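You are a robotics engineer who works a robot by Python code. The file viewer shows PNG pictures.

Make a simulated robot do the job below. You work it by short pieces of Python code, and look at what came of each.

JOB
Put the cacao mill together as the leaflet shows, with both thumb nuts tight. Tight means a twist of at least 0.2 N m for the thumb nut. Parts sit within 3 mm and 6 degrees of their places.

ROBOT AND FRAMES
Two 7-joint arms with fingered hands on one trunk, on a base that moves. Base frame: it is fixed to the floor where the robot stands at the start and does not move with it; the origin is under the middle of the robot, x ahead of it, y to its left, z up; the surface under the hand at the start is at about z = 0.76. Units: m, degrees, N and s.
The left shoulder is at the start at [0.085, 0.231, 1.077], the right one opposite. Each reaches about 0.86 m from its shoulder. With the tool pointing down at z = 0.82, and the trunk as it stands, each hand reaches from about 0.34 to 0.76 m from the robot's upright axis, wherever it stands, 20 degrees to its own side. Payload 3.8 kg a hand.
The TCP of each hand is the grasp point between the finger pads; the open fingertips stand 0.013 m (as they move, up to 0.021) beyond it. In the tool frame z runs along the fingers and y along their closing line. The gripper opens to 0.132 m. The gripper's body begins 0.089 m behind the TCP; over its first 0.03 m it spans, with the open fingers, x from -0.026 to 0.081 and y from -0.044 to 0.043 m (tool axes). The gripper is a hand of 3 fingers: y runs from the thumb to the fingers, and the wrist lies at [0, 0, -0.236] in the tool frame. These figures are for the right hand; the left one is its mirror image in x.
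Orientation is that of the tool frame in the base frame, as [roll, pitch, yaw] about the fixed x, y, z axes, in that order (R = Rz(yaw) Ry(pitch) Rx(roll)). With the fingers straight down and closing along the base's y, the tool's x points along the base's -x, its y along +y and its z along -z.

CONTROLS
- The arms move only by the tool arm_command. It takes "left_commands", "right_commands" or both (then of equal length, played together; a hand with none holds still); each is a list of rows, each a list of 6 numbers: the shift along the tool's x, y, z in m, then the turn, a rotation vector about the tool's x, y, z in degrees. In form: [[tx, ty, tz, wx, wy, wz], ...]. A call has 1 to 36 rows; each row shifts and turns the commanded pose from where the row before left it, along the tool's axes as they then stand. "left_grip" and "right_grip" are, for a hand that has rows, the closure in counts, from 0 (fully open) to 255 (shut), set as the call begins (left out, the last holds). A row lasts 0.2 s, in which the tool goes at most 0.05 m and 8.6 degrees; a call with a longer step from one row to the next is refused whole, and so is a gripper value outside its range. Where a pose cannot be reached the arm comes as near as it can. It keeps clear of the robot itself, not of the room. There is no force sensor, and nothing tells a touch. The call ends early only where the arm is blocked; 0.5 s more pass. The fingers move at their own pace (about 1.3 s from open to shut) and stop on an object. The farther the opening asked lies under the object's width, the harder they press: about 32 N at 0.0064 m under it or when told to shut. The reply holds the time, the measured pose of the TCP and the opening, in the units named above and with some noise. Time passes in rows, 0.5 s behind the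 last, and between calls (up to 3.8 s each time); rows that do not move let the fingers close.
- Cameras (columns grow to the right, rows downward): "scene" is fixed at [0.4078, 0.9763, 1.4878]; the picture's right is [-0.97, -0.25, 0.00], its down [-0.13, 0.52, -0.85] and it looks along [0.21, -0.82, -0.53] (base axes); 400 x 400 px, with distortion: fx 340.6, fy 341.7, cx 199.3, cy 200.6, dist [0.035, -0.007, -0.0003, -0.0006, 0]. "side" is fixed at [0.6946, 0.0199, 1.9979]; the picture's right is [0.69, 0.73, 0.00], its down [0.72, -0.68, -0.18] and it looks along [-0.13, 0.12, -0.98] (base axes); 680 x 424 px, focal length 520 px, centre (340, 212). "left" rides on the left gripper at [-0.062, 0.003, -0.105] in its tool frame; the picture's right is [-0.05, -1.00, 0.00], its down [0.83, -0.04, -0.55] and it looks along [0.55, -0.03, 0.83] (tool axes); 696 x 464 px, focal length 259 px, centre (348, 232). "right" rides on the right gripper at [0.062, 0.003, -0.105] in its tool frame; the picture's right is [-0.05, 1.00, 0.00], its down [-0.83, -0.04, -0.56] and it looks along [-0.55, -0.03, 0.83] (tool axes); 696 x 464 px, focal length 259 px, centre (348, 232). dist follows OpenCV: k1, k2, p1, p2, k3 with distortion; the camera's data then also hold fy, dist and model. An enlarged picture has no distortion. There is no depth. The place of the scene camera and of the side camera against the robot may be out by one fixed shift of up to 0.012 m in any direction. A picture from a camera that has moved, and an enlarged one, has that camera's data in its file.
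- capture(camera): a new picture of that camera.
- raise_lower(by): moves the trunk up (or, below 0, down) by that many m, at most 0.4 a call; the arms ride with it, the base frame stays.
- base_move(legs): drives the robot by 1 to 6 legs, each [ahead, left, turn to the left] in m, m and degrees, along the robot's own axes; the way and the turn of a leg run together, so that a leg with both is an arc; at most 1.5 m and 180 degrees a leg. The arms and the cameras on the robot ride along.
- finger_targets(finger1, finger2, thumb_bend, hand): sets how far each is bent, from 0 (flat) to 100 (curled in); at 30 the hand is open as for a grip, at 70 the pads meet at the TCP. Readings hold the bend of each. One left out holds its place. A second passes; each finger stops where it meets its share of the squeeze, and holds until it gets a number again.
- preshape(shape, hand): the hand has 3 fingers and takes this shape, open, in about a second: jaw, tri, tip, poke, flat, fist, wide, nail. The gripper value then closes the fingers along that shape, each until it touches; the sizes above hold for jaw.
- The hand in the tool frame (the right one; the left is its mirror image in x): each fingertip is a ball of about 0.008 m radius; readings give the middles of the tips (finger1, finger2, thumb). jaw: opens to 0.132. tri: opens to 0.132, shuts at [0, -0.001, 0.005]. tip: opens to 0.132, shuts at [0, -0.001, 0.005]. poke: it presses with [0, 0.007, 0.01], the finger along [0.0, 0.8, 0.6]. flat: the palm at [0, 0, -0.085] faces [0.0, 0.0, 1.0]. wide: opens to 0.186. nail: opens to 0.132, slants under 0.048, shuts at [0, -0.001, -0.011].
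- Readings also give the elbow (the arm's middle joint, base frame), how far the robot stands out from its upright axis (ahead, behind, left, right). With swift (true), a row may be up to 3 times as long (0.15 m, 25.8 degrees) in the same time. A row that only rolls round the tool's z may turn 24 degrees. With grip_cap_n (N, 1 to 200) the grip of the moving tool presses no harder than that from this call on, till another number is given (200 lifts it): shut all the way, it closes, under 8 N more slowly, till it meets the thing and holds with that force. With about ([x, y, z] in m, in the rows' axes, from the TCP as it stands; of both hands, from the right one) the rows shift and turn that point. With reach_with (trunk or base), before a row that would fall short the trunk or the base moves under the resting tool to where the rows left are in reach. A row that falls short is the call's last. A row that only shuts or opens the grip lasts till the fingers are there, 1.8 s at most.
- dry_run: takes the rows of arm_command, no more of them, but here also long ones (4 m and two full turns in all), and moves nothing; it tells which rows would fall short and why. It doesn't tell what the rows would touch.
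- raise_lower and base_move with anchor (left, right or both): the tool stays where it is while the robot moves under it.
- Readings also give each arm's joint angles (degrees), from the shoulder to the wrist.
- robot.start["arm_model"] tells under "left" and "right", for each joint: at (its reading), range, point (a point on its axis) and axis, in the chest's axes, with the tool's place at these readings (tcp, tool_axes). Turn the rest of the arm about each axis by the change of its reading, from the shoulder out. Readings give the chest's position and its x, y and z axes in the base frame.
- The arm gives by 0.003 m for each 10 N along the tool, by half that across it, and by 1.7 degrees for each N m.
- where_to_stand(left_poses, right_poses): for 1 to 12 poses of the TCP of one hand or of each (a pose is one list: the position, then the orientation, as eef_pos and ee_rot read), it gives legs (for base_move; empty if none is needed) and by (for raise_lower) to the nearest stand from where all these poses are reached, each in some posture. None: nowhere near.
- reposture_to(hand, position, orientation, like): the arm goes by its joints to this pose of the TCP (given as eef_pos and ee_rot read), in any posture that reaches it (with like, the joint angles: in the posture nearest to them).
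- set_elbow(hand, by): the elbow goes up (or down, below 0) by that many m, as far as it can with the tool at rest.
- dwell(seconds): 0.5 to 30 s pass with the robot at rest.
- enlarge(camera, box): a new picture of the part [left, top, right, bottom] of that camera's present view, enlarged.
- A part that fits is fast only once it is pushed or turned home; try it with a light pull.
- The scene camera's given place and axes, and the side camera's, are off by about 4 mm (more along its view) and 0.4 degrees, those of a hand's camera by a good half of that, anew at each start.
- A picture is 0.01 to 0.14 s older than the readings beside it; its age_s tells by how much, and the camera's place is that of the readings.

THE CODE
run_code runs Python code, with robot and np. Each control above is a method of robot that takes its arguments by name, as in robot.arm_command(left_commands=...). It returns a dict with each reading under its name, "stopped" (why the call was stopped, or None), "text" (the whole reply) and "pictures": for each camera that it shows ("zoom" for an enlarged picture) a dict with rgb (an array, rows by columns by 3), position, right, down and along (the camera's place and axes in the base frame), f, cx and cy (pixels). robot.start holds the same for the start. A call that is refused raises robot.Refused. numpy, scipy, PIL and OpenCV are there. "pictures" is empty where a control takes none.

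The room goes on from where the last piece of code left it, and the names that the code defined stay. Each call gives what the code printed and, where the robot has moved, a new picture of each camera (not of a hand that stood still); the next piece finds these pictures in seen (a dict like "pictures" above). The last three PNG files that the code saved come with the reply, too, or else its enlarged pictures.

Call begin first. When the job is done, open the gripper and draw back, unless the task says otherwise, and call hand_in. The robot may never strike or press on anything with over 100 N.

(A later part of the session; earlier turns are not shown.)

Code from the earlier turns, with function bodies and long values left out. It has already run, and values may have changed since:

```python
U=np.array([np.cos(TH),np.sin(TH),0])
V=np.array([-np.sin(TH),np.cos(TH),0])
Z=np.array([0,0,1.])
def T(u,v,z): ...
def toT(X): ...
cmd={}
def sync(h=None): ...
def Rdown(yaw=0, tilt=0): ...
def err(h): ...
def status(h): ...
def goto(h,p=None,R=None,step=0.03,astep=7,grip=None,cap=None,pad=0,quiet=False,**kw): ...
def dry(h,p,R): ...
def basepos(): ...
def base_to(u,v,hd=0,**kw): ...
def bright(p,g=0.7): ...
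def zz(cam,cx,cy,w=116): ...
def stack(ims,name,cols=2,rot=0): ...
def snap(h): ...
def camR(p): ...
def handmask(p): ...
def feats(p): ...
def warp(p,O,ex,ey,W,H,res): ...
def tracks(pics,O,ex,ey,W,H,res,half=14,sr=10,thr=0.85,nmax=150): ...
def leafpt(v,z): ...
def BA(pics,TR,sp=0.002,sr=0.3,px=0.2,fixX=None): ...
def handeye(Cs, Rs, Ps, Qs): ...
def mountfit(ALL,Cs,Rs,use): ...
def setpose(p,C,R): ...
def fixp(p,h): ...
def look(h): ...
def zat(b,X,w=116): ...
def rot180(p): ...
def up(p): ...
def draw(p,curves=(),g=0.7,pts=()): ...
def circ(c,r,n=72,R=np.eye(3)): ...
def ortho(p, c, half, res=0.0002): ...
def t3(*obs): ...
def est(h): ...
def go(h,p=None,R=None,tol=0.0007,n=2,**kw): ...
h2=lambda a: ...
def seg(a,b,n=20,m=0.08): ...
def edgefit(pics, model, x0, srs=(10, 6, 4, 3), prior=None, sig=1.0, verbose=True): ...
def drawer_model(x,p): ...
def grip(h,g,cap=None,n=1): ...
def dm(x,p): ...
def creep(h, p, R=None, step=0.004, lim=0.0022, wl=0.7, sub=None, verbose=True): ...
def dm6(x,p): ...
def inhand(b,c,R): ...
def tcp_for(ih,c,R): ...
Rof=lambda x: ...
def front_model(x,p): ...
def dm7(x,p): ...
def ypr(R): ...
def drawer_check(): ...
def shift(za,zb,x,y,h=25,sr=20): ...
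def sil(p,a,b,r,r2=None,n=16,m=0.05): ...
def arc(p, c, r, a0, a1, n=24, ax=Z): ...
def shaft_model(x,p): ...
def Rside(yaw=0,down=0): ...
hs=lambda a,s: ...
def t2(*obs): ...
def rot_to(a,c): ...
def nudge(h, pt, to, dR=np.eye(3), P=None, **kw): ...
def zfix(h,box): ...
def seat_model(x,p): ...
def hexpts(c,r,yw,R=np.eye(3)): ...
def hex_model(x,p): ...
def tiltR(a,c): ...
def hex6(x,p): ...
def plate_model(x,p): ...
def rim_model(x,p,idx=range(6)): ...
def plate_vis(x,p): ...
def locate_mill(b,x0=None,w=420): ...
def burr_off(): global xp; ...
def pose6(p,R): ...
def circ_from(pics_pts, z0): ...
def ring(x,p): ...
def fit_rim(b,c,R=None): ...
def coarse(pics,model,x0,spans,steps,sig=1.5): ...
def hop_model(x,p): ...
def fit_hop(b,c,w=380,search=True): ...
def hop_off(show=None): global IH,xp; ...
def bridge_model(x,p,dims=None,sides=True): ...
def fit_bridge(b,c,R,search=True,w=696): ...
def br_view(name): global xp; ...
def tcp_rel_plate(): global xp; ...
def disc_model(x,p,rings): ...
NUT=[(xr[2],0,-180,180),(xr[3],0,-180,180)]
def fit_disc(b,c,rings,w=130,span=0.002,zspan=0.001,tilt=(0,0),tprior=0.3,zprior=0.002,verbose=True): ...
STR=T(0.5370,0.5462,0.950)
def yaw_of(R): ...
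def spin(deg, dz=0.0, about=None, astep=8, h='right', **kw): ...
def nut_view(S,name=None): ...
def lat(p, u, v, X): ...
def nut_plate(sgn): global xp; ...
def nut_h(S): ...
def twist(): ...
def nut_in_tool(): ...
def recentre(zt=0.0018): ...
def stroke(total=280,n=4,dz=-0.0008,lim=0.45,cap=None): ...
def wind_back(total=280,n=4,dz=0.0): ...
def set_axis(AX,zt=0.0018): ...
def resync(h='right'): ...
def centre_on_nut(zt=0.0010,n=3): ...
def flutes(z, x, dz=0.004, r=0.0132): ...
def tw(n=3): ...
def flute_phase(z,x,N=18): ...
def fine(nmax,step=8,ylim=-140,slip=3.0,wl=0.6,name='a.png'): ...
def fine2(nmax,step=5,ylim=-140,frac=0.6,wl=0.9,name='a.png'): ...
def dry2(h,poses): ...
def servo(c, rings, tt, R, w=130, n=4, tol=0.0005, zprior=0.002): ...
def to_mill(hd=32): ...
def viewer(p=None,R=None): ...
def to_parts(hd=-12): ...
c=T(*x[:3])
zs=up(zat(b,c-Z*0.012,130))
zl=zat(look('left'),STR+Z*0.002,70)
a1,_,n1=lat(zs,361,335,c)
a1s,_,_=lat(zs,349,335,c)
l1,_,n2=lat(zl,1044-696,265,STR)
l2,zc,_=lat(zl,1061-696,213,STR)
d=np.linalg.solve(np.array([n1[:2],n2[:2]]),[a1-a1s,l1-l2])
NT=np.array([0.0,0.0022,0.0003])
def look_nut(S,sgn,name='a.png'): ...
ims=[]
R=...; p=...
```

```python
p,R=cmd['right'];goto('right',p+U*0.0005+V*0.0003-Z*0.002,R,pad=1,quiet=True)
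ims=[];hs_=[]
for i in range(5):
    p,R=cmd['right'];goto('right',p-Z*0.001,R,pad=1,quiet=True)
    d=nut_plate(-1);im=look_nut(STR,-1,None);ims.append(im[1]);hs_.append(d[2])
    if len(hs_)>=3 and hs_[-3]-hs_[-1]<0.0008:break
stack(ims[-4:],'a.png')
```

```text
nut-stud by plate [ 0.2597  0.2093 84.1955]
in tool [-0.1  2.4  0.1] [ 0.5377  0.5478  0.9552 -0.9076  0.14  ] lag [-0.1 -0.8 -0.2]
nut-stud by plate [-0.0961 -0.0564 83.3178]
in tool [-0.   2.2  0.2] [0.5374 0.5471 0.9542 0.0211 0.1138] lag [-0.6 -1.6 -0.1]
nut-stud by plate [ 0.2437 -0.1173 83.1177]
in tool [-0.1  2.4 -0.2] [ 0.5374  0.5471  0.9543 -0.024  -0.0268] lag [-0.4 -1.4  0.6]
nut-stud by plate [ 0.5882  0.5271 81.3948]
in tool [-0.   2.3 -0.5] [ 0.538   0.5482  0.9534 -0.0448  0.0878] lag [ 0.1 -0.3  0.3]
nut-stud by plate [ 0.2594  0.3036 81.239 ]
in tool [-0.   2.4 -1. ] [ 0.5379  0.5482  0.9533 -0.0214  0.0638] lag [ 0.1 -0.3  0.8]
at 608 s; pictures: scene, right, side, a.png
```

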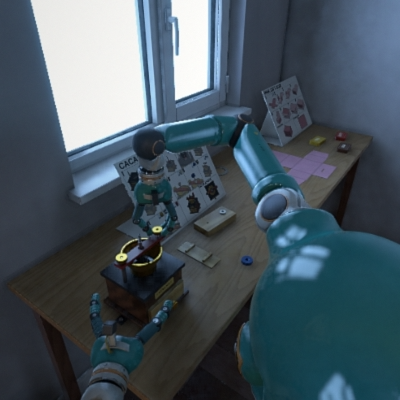

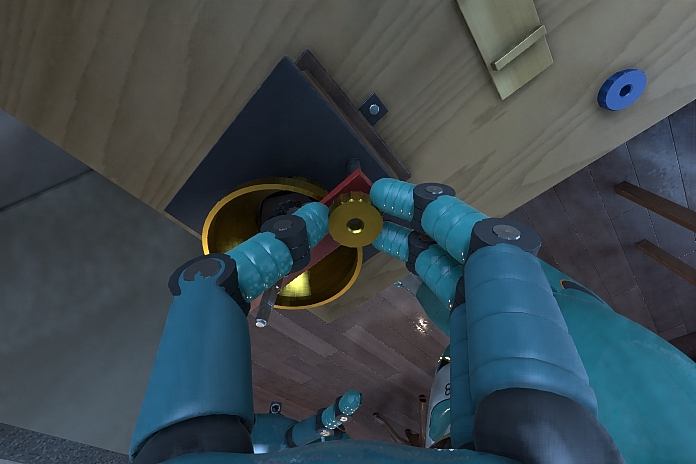

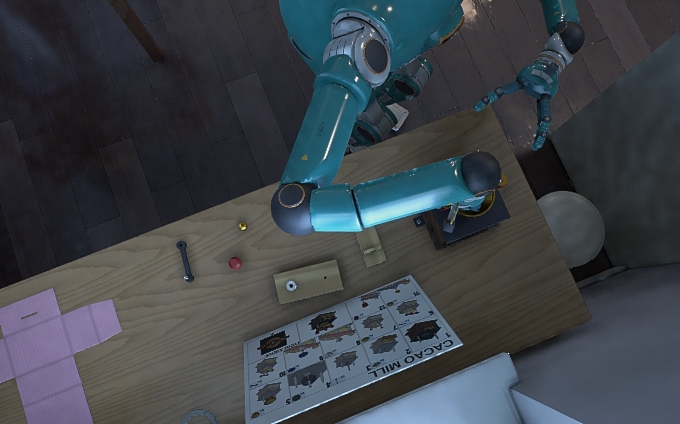

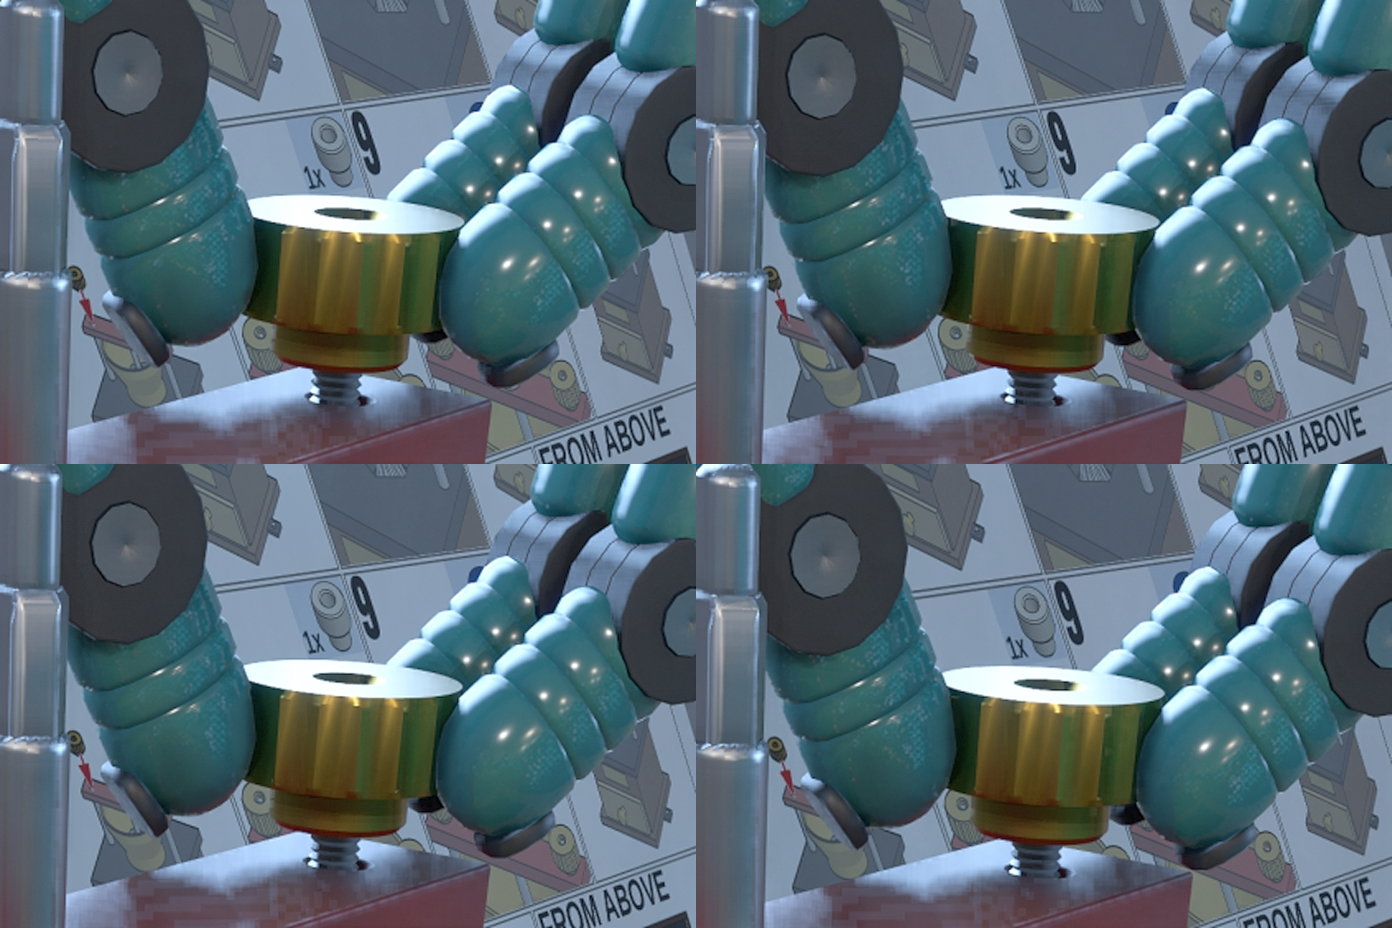

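```python
stroke(total=100,n=2,dz=-0.0002)
b=look('right');l=look('left');SH=T(0.5375,0.6095,0.972)
ims=[draw(up(zat(b,SH,200))),draw(zat(l,SH-V*0.02,150))]
stroke(total=15,n=1,dz=0)
b=look('right');l=look('left')
stack(ims+[draw(up(zat(b,SH,200))),draw(zat(l,SH-V*0.02,150))],'a.png')
```

```text
yaw 90 lag [ 0.2 -1.1  1.3] w [ 0.04 -0.29  0.08] wid 0.0195 j7 -98.3
yaw 40 lag [-0.2 -1.5  1.5] w [ 0.15  0.05 -0.  ] wid 0.0195 j7 -48.8
yaw 25 lag [ 0.1 -1.8  0.5] w [ 0.25  0.02 -0.09] wid 0.0194 j7 -33.7
at 613 s; pictures: scene, right, side, a.png
```

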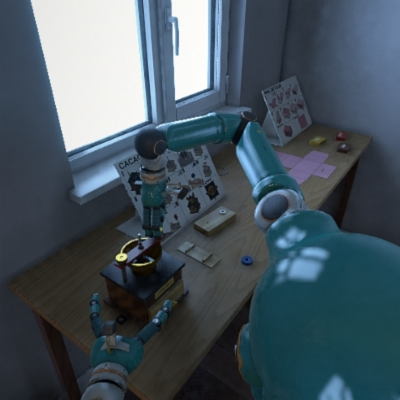

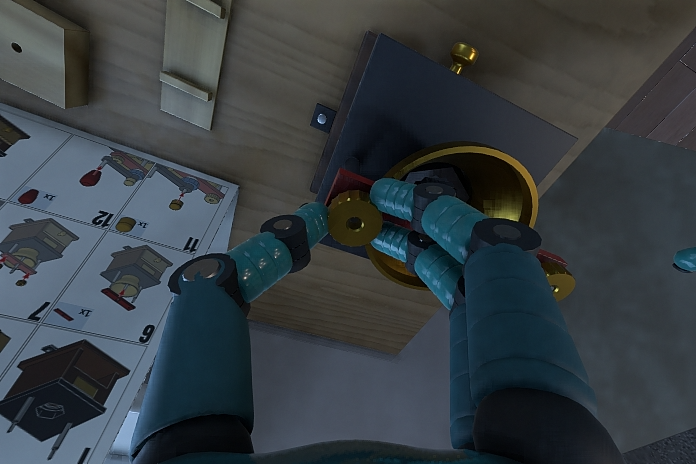

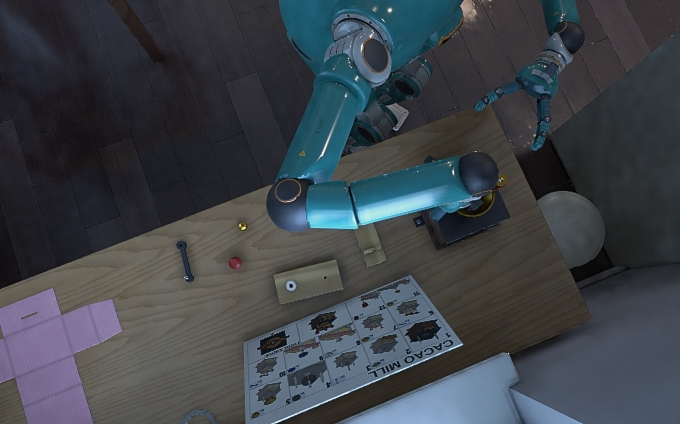

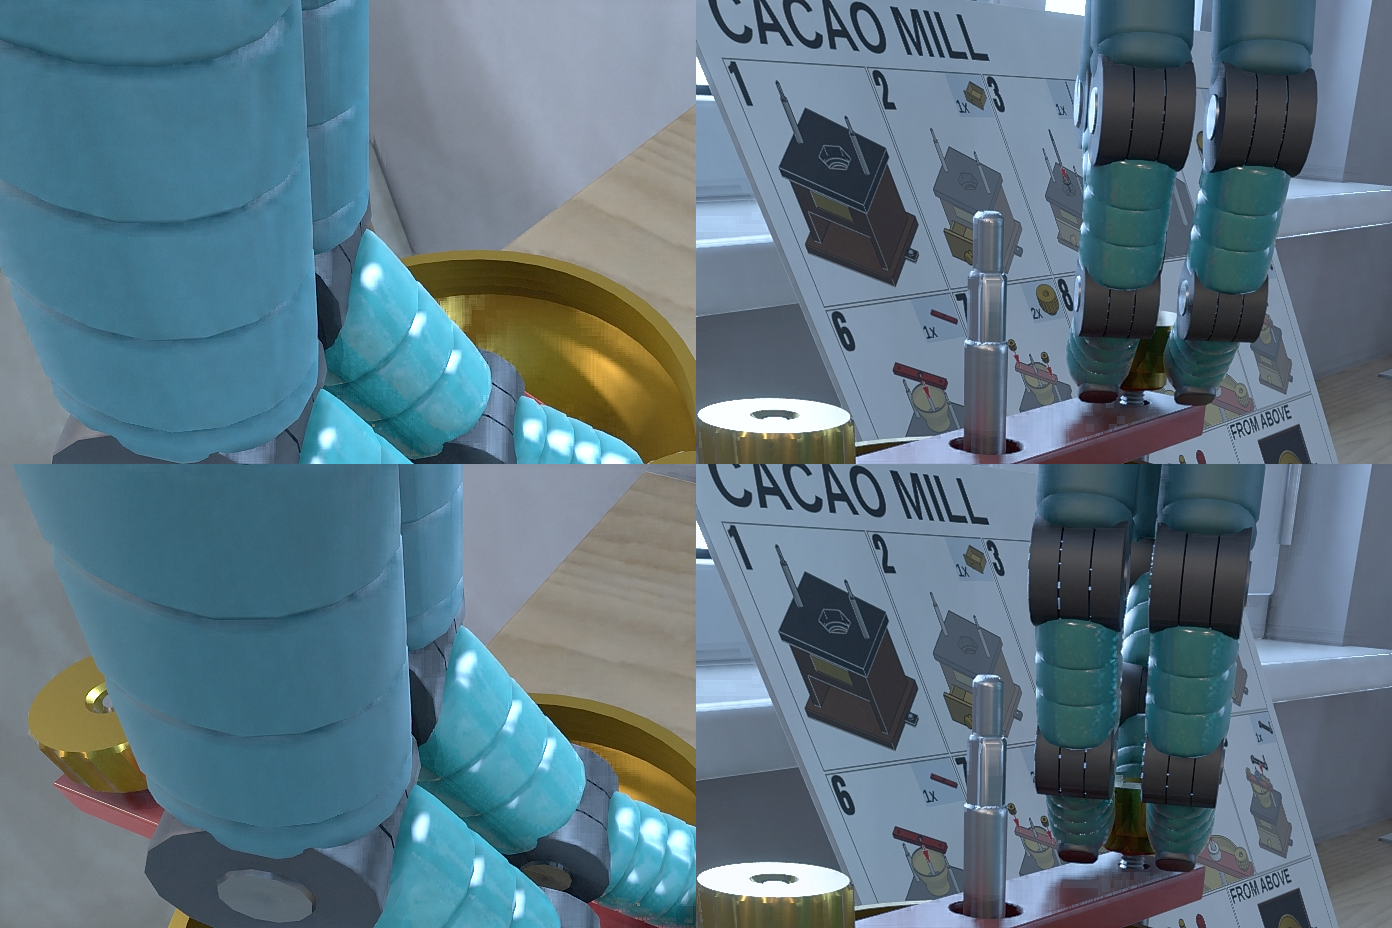

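```python
stroke(total=45,n=3,dz=-0.0001);stroke(total=120,n=2,dz=-0.0003)
z0=zat(look('left'),STR+Z*0.002,70);e0=twist()[0]
p,R=cmd['right'];goto('right',p+Z*0.0035,R,pad=1,quiet=True)
z1=zat(look('left'),STR+Z*0.002,70);print(e0,twist()[0])
goto('right',p+Z*0.0015,R,pad=1,quiet=True)
stack([draw(z0),draw(z1)],'a.png')
```

```text
yaw 10 lag [-0.4 -1.9  0.9] w [ 0.28 -0.07  0.03] wid 0.0195 j7 -18.8
yaw -5 lag [-0.6 -1.3  1.3] w [ 0.42 -0.21  0.24] wid 0.0195 j7 -3.8
yaw -20 lag [ 0.1 -0.4  1.5] w [ 0.53 -0.28  0.06] wid 0.0194 j7 11.2
yaw -80 lag [-0.7 -1.2  0.7] w [ 0.07 -0.43  0.09] wid 0.0192 j7 71.9
yaw -140 lag [-1.4 -1.9  0.9] w [ 0.02 -0.25 -0.26] wid 0.0192 j7 132.5
[-1.3517 -1.8575  0.8563] [-1.0454 -1.368  -1.6053]
at 620 s; pictures: scene, right, side, a.png
```

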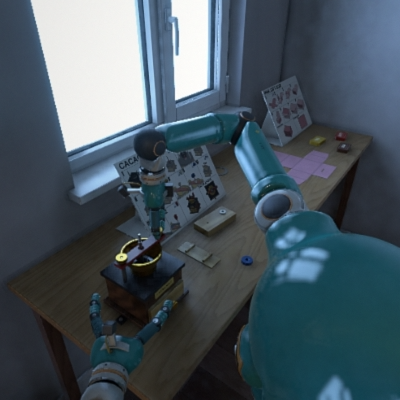

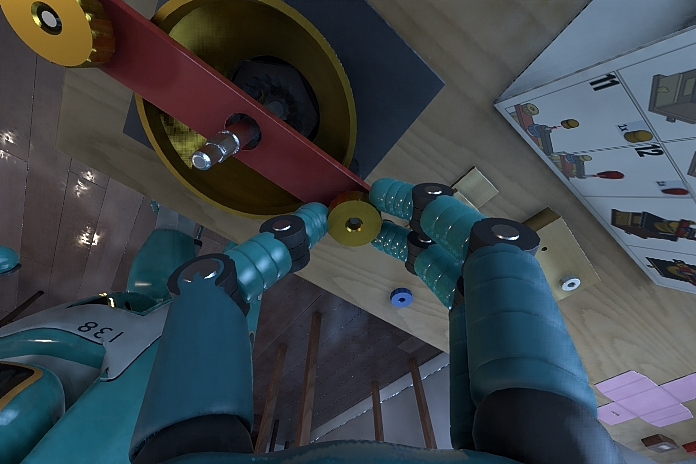

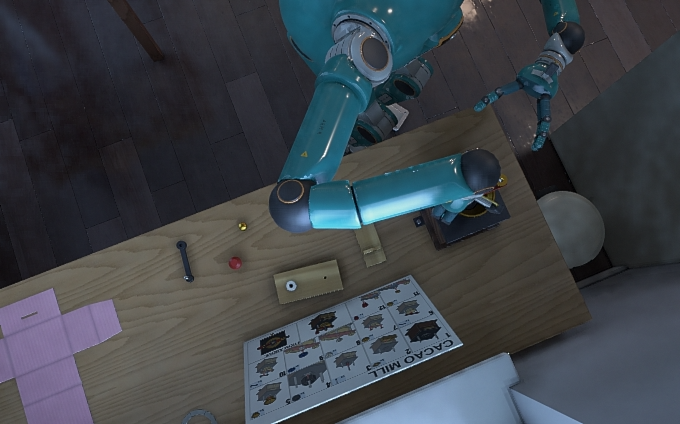

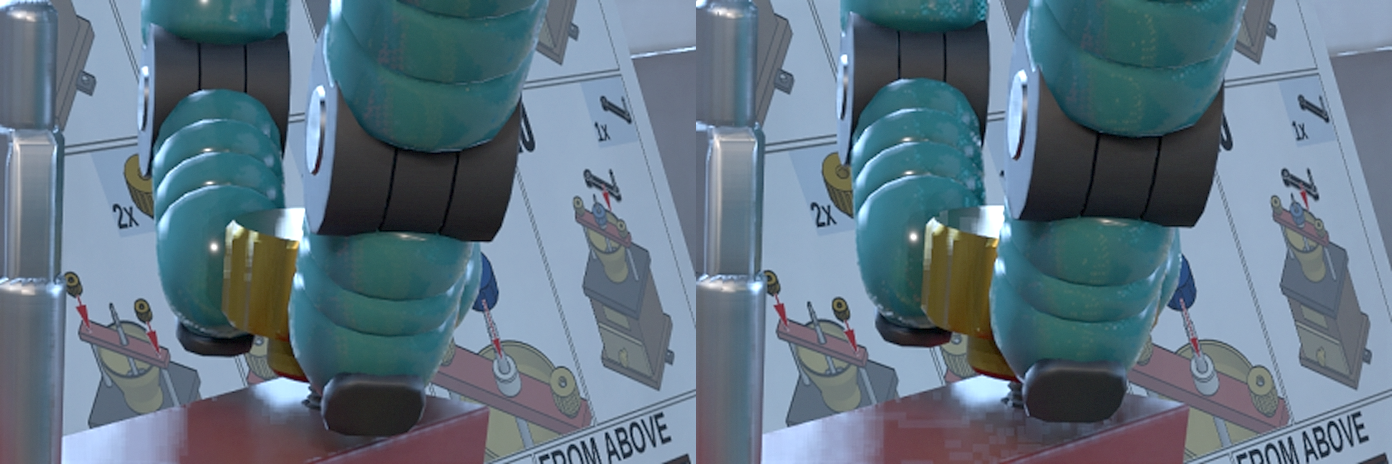

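```python
def rewind(to=140,zt=0.0008):
    grip('right',192,n=2);resync();R=Rdown(yaw_of(cmd['right'][1]),0)
    p=cmd['right'][0];goto('right',p+Z*0.016,R,step=0.01,quiet=True)
    spin(to-yaw_of(R))
    goto('right',cmd['right'][0]-Z*0.0145,Rdown(to,0),step=0.01,quiet=True,pad=1)
    centre_on_nut(zt,n=3)
NT=np.array([0.0002,0.0012,0.0008])
for k in range(2):
    rewind();ims=[draw(zat(look('left'),STR+Z*0.002,70))]
    grip('right',255,cap=12,n=2);stroke(n=4,dz=-0.0008,lim=0.45)
rewind();ims.append(draw(zat(look('left'),STR+Z*0.002,70)))
stack(ims,'a.png')
```

```text
grip 192 w 0.0321 [60.0, 60.0, 60.0] [[0.0118, 0.0246, 0.0042], [-0.0114, 0.0243, 0.0056], [-0.0003, -0.0248, 0.0039]] None
nut in tool [0.58 1.27 0.77] [0.5383 0.5478 0.9537]
grip 255 w 0.0199 [65.0, 65.0, 64.0] [[0.0115, 0.0169, 0.0046], [-0.0123, 0.0173, 0.0047], [0.0001, -0.0177, 0.004]] None
yaw 70 lag [-0.  -1.7 -0.2] w [-0.2   0.09 -0.06] wid 0.0205 j7 -78.0
yaw -0 lag [-1.6 -2.2  0.7] w [-0.04  0.05 -0.2 ] wid 0.0189 j7 -8.1
yaw -70 lag [-2.5 -1.1 -0.1] w [-0.09  0.05 -0.31] wid 0.0189 j7 62.6
yaw -140 lag [-1.5 -0.4  1. ] w [ 0.04  0.16 -0.24] wid 0.0189 j7 132.6
grip 192 w 0.0318 [60.0, 60.0, 60.0] [[0.0118, 0.0239, 0.0042], [-0.012, 0.0236, 0.0055], [0.0008, -0.0254, 0.0043]] None
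nut in tool [0.61 0.22 4.55] [0.5381 0.5477 0.9528]
nut in tool [-0.06  2.28  0.48] [0.5371 0.5476 0.9525]
nut in tool [0.34 0.96 0.43] [0.5379 0.548  0.9524]
grip 255 w 0.0182 [65.0, 65.0, 64.0] [[0.0124, 0.017, 0.0058], [-0.0118, 0.0173, 0.0063], [0.0006, -0.0196, 0.0041]] None
yaw 70 lag [-0.2 -0.4 -0.1] w [-0.13 -0.26 -0.28] wid 0.0173 j7 -77.2
yaw -0 lag [ 0.1 -1.5 -0.3] w [-0.06 -0.09 -0.24] wid 0.0178 j7 -7.6
yaw -70 lag [-1.4 -1.4  0.5] w [ 0.08 -0.15 -0.33] wid 0.0178 j7 62.2
yaw -140 lag [-1.5 -0.6  0.4] w [ 0.02  0.06 -0.29] wid 0.0178 j7 132.6
grip 192 w 0.0341 [60.0, 60.0, 60.0] [[0.0126, 0.0238, 0.0048], [-0.0115, 0.0259, 0.0046], [-0.0007, -0.0251, 0.004]] None
nut in tool [-0.15  1.3   2.88] [0.5368 0.5481 0.9517]
nut in tool [-0.05  1.42  0.87] [0.5368 0.5471 0.952 ]
at 674 s; pictures: scene, right, side, a.png
```

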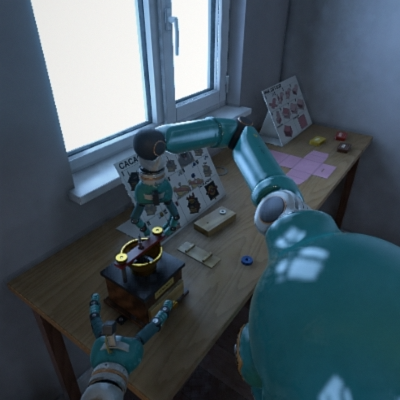

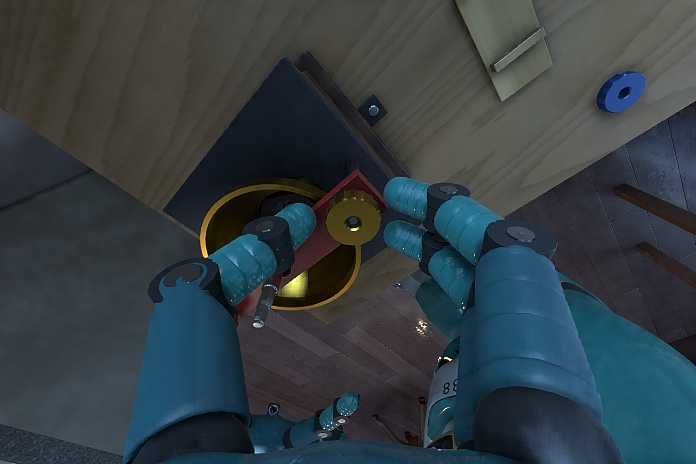

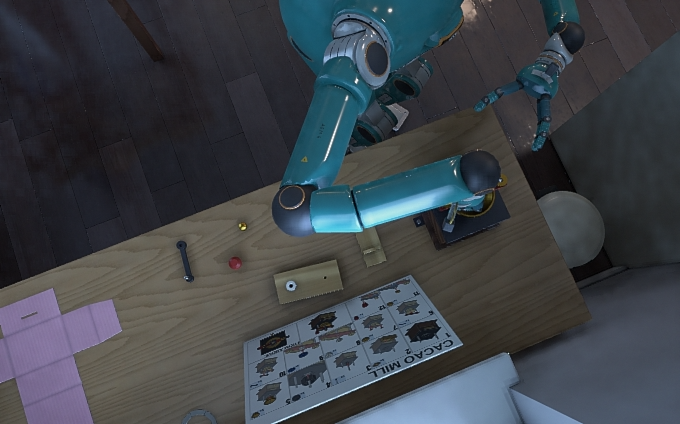

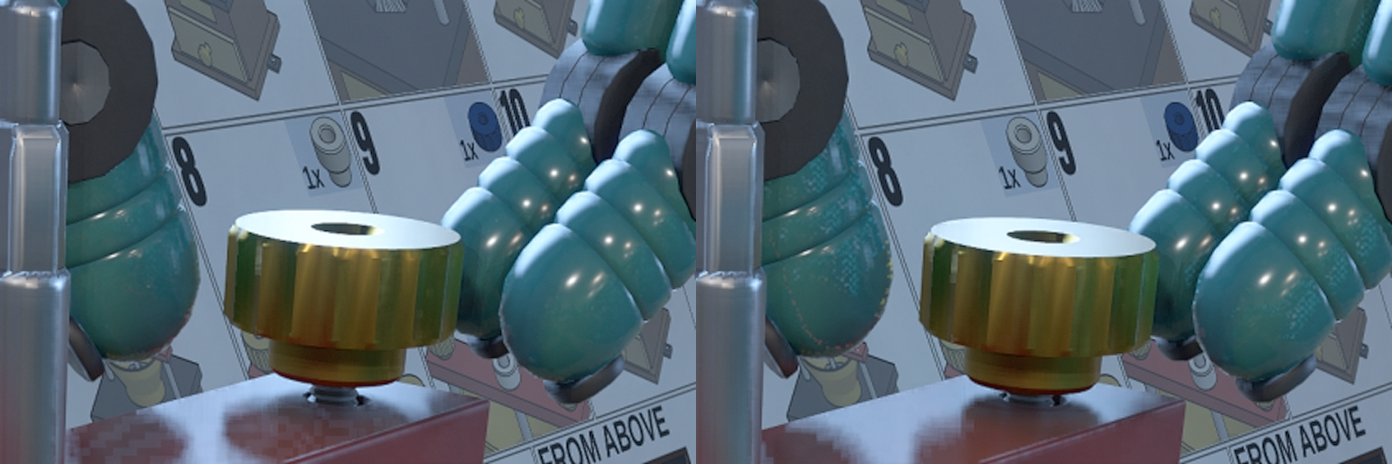

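```python
ims=[]
for k in range(2):
    grip('right',255,cap=12,n=2);stroke(n=4 if k==0 else 7,dz=-0.0006,lim=0.3)
    rewind();ims.append(draw(zat(look('left'),STR+Z*0.002,70)))
stack(ims,'a.png')
```

```text
grip 255 w 0.0199 [65.0, 64.0, 64.0] [[0.0116, 0.0155, 0.0054], [-0.0122, 0.0171, 0.0049], [-0.0002, -0.0178, 0.0046]] None
yaw 70 lag [-0.  -0.7 -0. ] w [-0.28 -0.2  -0.19] wid 0.0191 j7 -77.2
yaw -0 lag [-0.1 -0.4 -0.5] w [-0.12 -0.23 -0.1 ] wid 0.0188 j7 -7.9
yaw -70 lag [-0.6  0.2  0.1] w [ 0.08 -0.36 -0.42] wid 0.0187 j7 62.6
yaw -140 lag [-0.3  0.2 -0.1] w [-0.14 -0.38 -0.49] wid 0.0181 j7 132.8
grip 192 w 0.031 [60.0, 61.0, 61.0] [[0.0112, 0.0242, 0.0053], [-0.012, 0.0241, 0.0056], [0.0002, -0.025, 0.0045]] None
nut in tool [0.37 0.77 2.74] [0.5374 0.548  0.9511]
nut in tool [0.39 0.72 0.92] [0.5367 0.5477 0.9506]
nut in tool [0.42 0.72 0.94] [0.5367 0.5477 0.9506]
grip 255 w 0.0168 [65.0, 65.0, 65.0] [[0.0119, 0.017, 0.0048], [-0.0117, 0.0167, 0.0054], [0.0004, -0.0176, 0.0039]] None
yaw 100 lag [ 2.  -0.   0.8] w [0.12 0.42 0.34] wid 0.0166 j7 -107.7
resistance
grip 192 w 0.0302 [60.0, 60.0, 61.0] [[0.0116, 0.0238, 0.0054], [-0.0126, 0.0233, 0.0057], [0.0003, -0.0258, 0.0048]] None
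nut in tool [-0.1   1.72  2.83] [0.5367 0.5467 0.9514]
nut in tool [-0.1   0.56  0.83] [0.5376 0.5474 0.9505]
nut in tool [-0.01  0.6   1.  ] [0.5377 0.5475 0.9505]
at 703 s; pictures: scene, right, side, a.png
```

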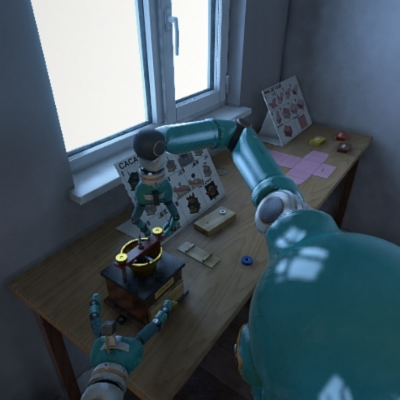

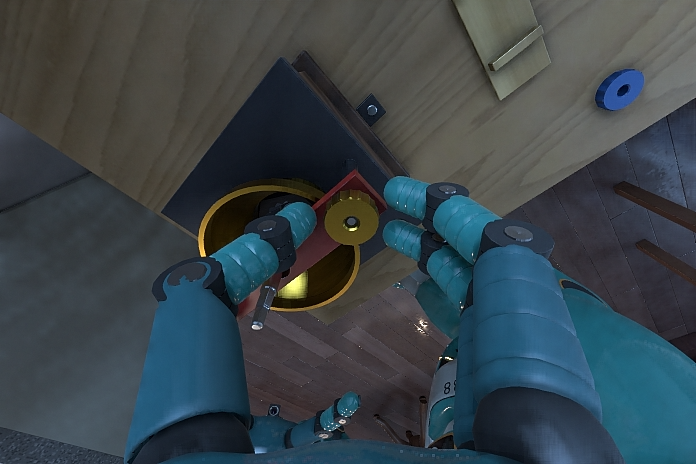

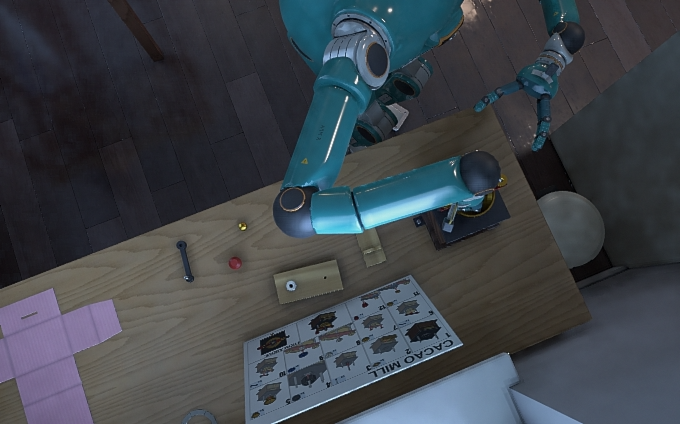

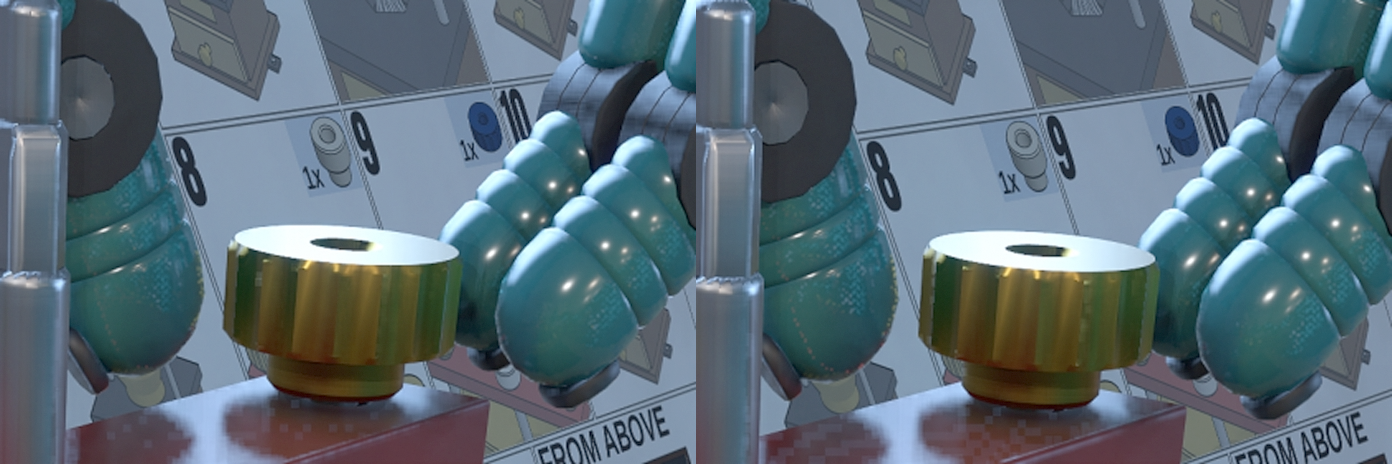

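```python
grip('right',255,cap=20,n=3);print(twist())
fine(35,step=8,slip=5,wl=0.7)
```

```text
grip 255 w 0.0176 [66.0, 65.0, 64.0] [[0.0119, 0.0145, 0.006], [-0.0123, 0.0167, 0.0049], [-0.0003, -0.018, 0.0045]] None
(array([-0.0957,  0.3429,  0.7466]), array([-0.1328,  0.1185, -0.3863]))
yaw 132 lag [-0.   0.1  0.7] wz -0.12 slip -0.6 q 0.15 wid 0.0176 t [-0.5  1.5  0.5]
yaw 124 lag [0.1 0.2 0.6] wz -0.10 slip 1.3 q 0.20 wid 0.0176 t [-0.4  1.5  0.3]
yaw 116 lag [ 0.5 -0.1  0.2] wz -0.09 slip 0.4 q 0.29 wid 0.0175 t [-0.5  1.8  0.5]
yaw 108 lag [ 0.5  0.1 -0.3] wz -0.18 slip 2.5 q 0.47 wid 0.0176 t [-0.4  1.6  0.5]
yaw 100 lag [1.  0.2 0.1] wz 0.00 slip 2.6 q 0.54 wid 0.0176 t [-0.4  1.7  0.5]
yaw 92 lag [-0.1 -0.9 -0. ] wz -0.02 slip 2.6 q 0.51 wid 0.0176 t [-0.5  1.6  0.3]
yaw 84 lag [ 0.3 -0.1  0.5] wz -0.09 slip 2.7 q 0.60 wid 0.0176 t [-0.5  1.4  0.2]
yaw 76 lag [-0.4 -0.2  0.7] wz -0.09 slip 2.9 q 0.62 wid 0.0176 t [-0.5  1.5  0.2]
yaw 68 lag [-0.6 -0.5 -0.8] wz -0.03 slip 3.0 q 0.53 wid 0.0176 t [-0.4  1.5  0.2]
yaw 60 lag [-0.5 -0.6 -0.6] wz 0.13 slip 2.2 q 0.45 wid 0.0176 t [-0.5  1.6  0.2]
yaw 52 lag [-0.4 -0.4 -0.1] wz 0.10 slip 1.5 q 0.24 wid 0.0176 t [-0.5  1.5  0.3]
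yaw 44 lag [-0.5 -0.4 -0.1] wz 0.00 slip 0.9 q 0.27 wid 0.0176 t [-0.6  1.5  0.6]
yaw 36 lag [-0.3 -0.6 -0.8] wz -0.01 slip -2.1 q 0.17 wid 0.0175 t [-0.6  1.5  0.3]
yaw 28 lag [-1.1 -0.1 -0.8] wz -0.26 slip -4.4 q 0.23 wid 0.0175 t [-0.6  1.5  0.3]
yaw 20 lag [-1.  -0.3 -1.1] wz -0.19 slip -4.8 q 0.22 wid 0.0175 t [-0.5  1.6  0.3]
yaw 12 lag [-0.5 -0.4 -0.6] wz 0.04 slip -4.5 q 0.16 wid 0.0175 t [-0.5  1.6  0.4]
yaw 4 lag [-0.6 -0.7 -0.4] wz 0.07 slip -4.2 q 0.14 wid 0.0174 t [-0.5  1.6  0.6]
yaw -4 lag [-1.4 -0.2 -0.5] wz 0.21 slip -3.6 q 0.13 wid 0.0174 t [-0.6  1.5  0.7]
yaw -12 lag [-1.1 -0.5 -0.8] wz -0.15 slip -4.2 q 0.10 wid 0.0174 t [-0.6  1.4  0.6]
yaw -20 lag [-1.4 -0.6 -0.3] wz -0.11 slip -1.8 q 0.05 wid 0.017 t [-0.6  1.3  0.6]
yaw -28 lag [-1.5  1.  -0.7] wz -0.00 slip -1.8 q 0.06 wid 0.0169 t [-0.5  1.3  0.7]
yaw -36 lag [-1.8  1.3 -0.3] wz -0.01 slip -4.8 q 0.12 wid 0.0169 t [-0.6  1.2  0.6]
yaw -44 lag [-1.3  0.1 -0.4] wz 0.07 slip -6.1 q 0.16 wid 0.0169 t [-0.6  1.2  0.6]
at 718 s; pictures: scene, right, side, a.png
```

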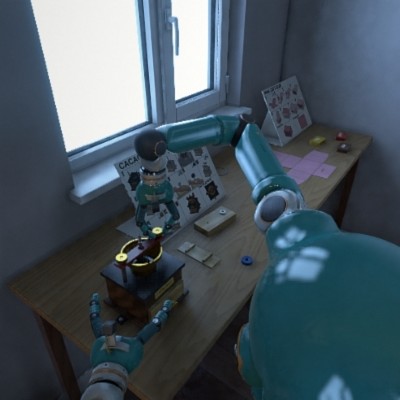

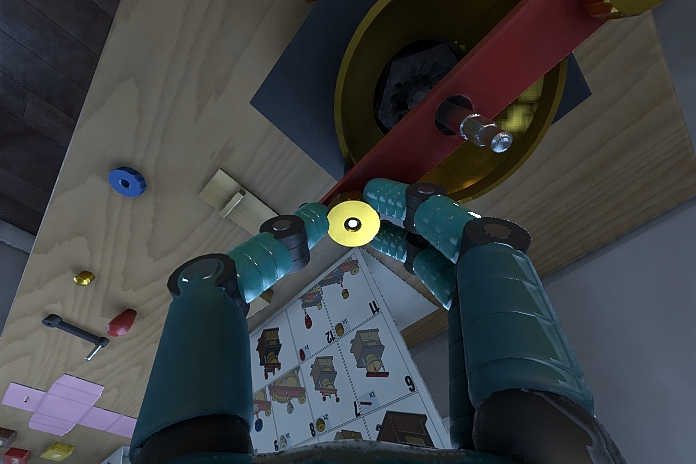

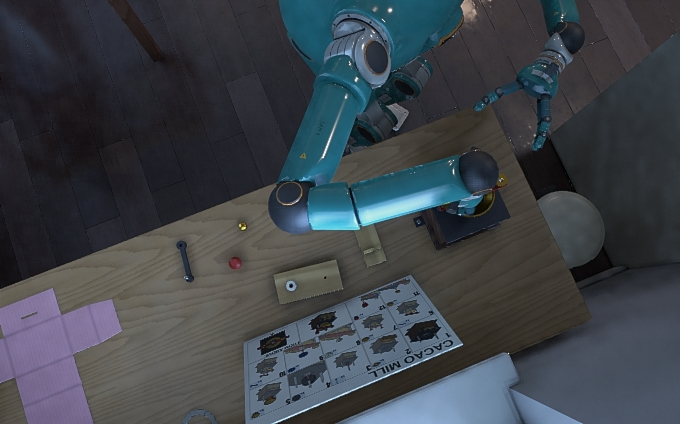

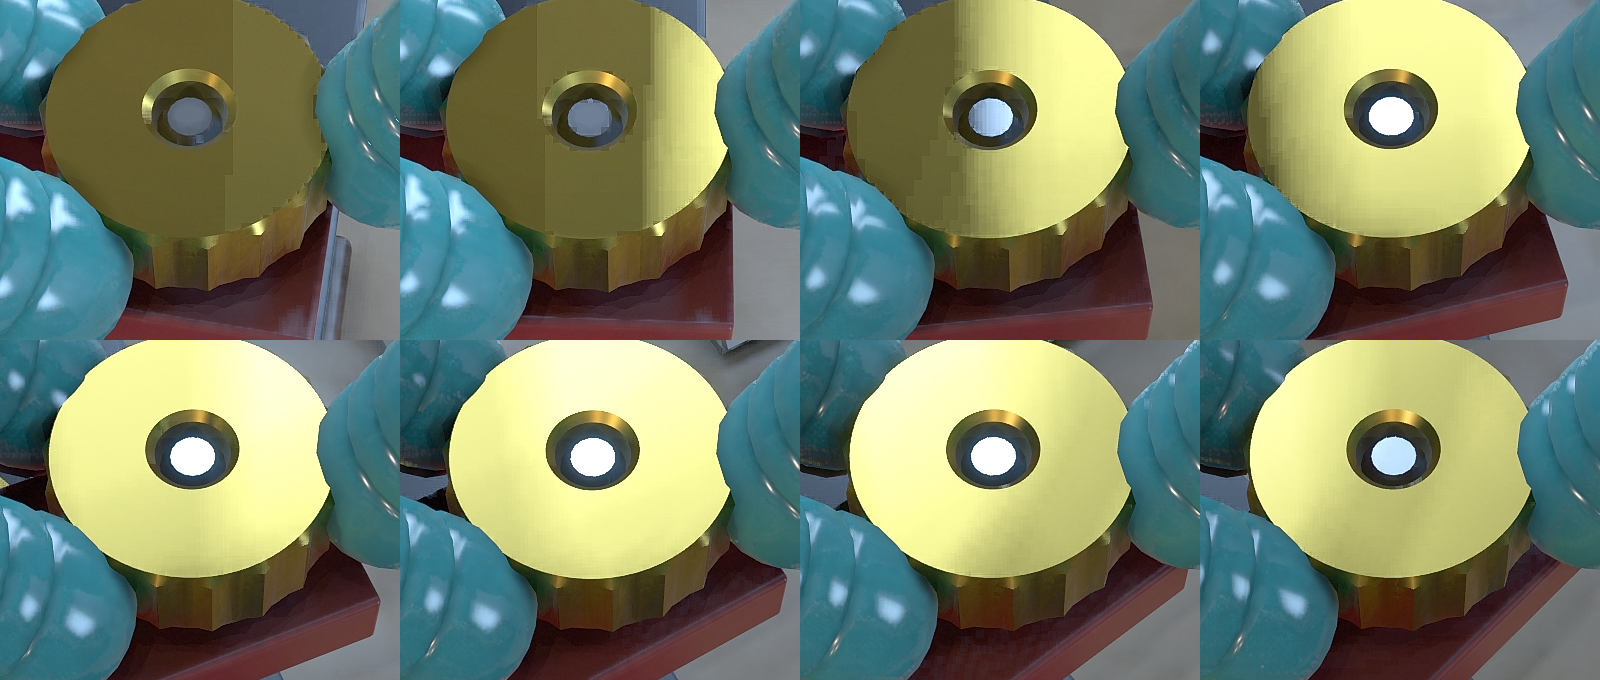

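```python
fine(8,step=12,slip=50,wl=0.6)
```

```text
yaw -56 lag [-2.  -0.1  0.1] wz 0.11 slip 7.0 q 0.09 wid 0.0173 t [-0.7  1.2  0.7]
yaw -68 lag [-0.8  0.7 -0. ] wz -0.04 slip 8.8 q 0.35 wid 0.0172 t [-0.5  1.2  0.7]
yaw -80 lag [-0.6  1.3 -0. ] wz -0.19 slip 8.7 q 0.56 wid 0.0172 t [-0.6  1.1  0.8]
yaw -92 lag [-1.   1.6  0.3] wz 0.35 slip 8.9 q 0.62 wid 0.0172 t [-0.6  1.   0.8]
yaw -104 lag [-0.5  1.4 -0. ] wz -0.06 slip 8.8 q 0.61 wid 0.0172 t [-0.7  0.9  0.9]
yaw -116 lag [-0.3  1.7  0.1] wz -0.21 slip 8.3 q 0.57 wid 0.0172 t [-0.8  0.9  0.9]
yaw -128 lag [-0.1  1.1 -0.9] wz 0.04 slip 8.2 q 0.51 wid 0.0172 t [-0.7  1.   0.8]
yaw -140 lag [-0.   0.9 -0.9] wz -0.23 slip 8.2 q 0.31 wid 0.0172 t [-0.6  0.9  0.8]
at 724 s; pictures: scene, right, side, a.png
```

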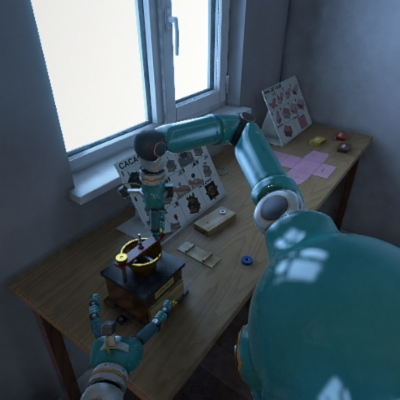

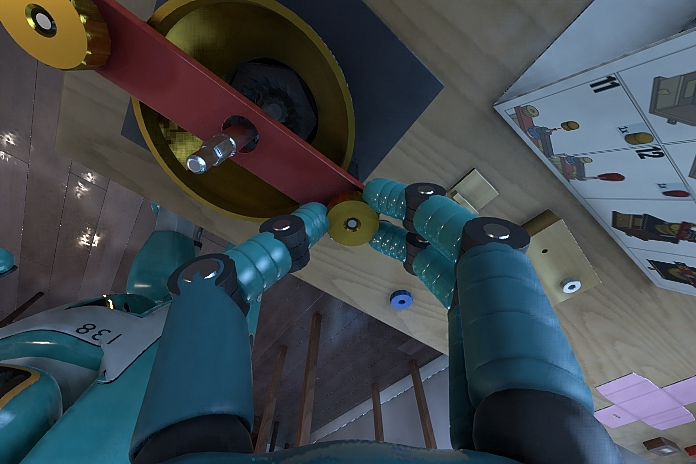

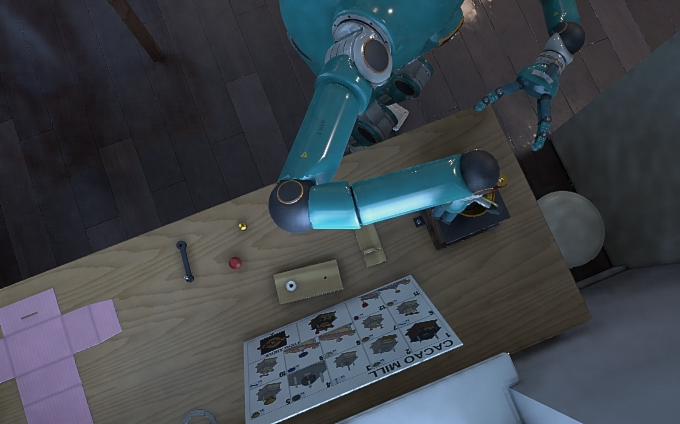

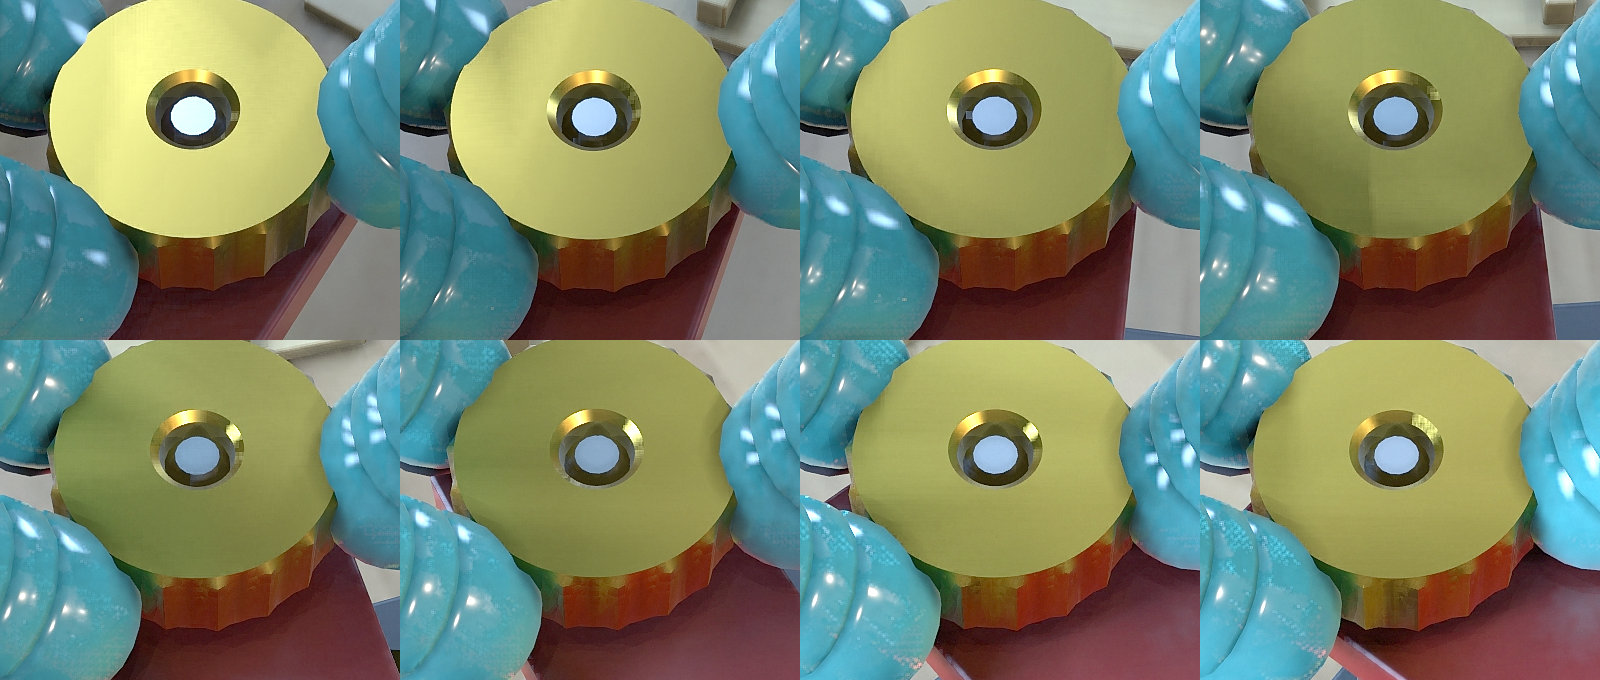

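```python
rewind(zt=0.0008)
grip('right',255,cap=32,n=3);print(twist())
fine(22,step=8,slip=50,wl=0.55)
```

```text
grip 192 w 0.0324 [60.0, 60.0, 60.0] [[0.0117, 0.0234, 0.0053], [-0.0121, 0.0244, 0.0054], [-0.0004, -0.0257, 0.0037]] None
nut in tool [0.11 0.44 2.21] [0.5377 0.5477 0.9501]
nut in tool [-0.05  1.28  1.11] [0.5366 0.5469 0.9496]
grip 255 w 0.02 [65.0, 65.0, 64.0] [[0.0121, 0.0167, 0.0051], [-0.012, 0.0169, 0.0038], [0.0001, -0.0174, 0.0024]] None
(array([ 1.2172,  0.5813, -0.8964]), array([0.084 , 0.0473, 0.0246]))
yaw 132 lag [ 0.9 -0.2 -0.5] wz 0.06 slip -9.6 q 0.05 wid 0.0199 t [0.2 1.8 0.7]
yaw 124 lag [1.9 2.1 0.1] wz 0.19 slip -10.2 q 0.22 wid 0.0199 t [0.2 2.  0.7]
yaw 116 lag [1.9 1.  0.2] wz 0.24 slip -10.0 q 0.22 wid 0.0199 t [0.2 2.1 0.7]
yaw 108 lag [ 0.8 -0.1  0.1] wz 0.07 slip -10.2 q 0.45 wid 0.0198 t [0.2 2.2 0.6]
yaw 100 lag [1.4 0.2 0.1] wz 0.19 slip -9.3 q 0.55 wid 0.0198 t [0.4 2.1 0.6]
yaw 92 lag [ 1.5  0.3 -0.4] wz 0.07 slip -9.4 q 0.59 wid 0.0197 t [0.4 2.3 0.7]
yaw 84 lag [ 2.6  0.9 -0.2] wz 0.06 slip -9.2 q 0.68 wid 0.0197 t [0.4 2.3 0.8]
yaw 76 lag [ 2.1  0.4 -0.1] wz 0.01 slip -9.3 q 0.63 wid 0.0197 t [0.4 2.3 0.7]
yaw 68 lag [ 1.1 -0.3  0.4] wz -0.09 slip -9.8 q 0.63 wid 0.0197 t [0.2 2.4 0.8]
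yaw 60 lag [ 1.4 -0.6 -0.4] wz 0.10 slip -12.0 q 0.71 wid 0.0197 t [-0.4  2.4  0.8]
yaw 52 lag [ 0.4 -1.6  0.1] wz -0.04 slip -16.3 q 0.79 wid 0.0197 t [-1.1  2.   0.7]
yaw 44 lag [ 0.2 -1.3 -0.3] wz 0.58 slip -16.1 q 0.72 wid 0.0197 t [-1.2  2.   0.7]
at 743 s; pictures: scene, right, side, a.png
```

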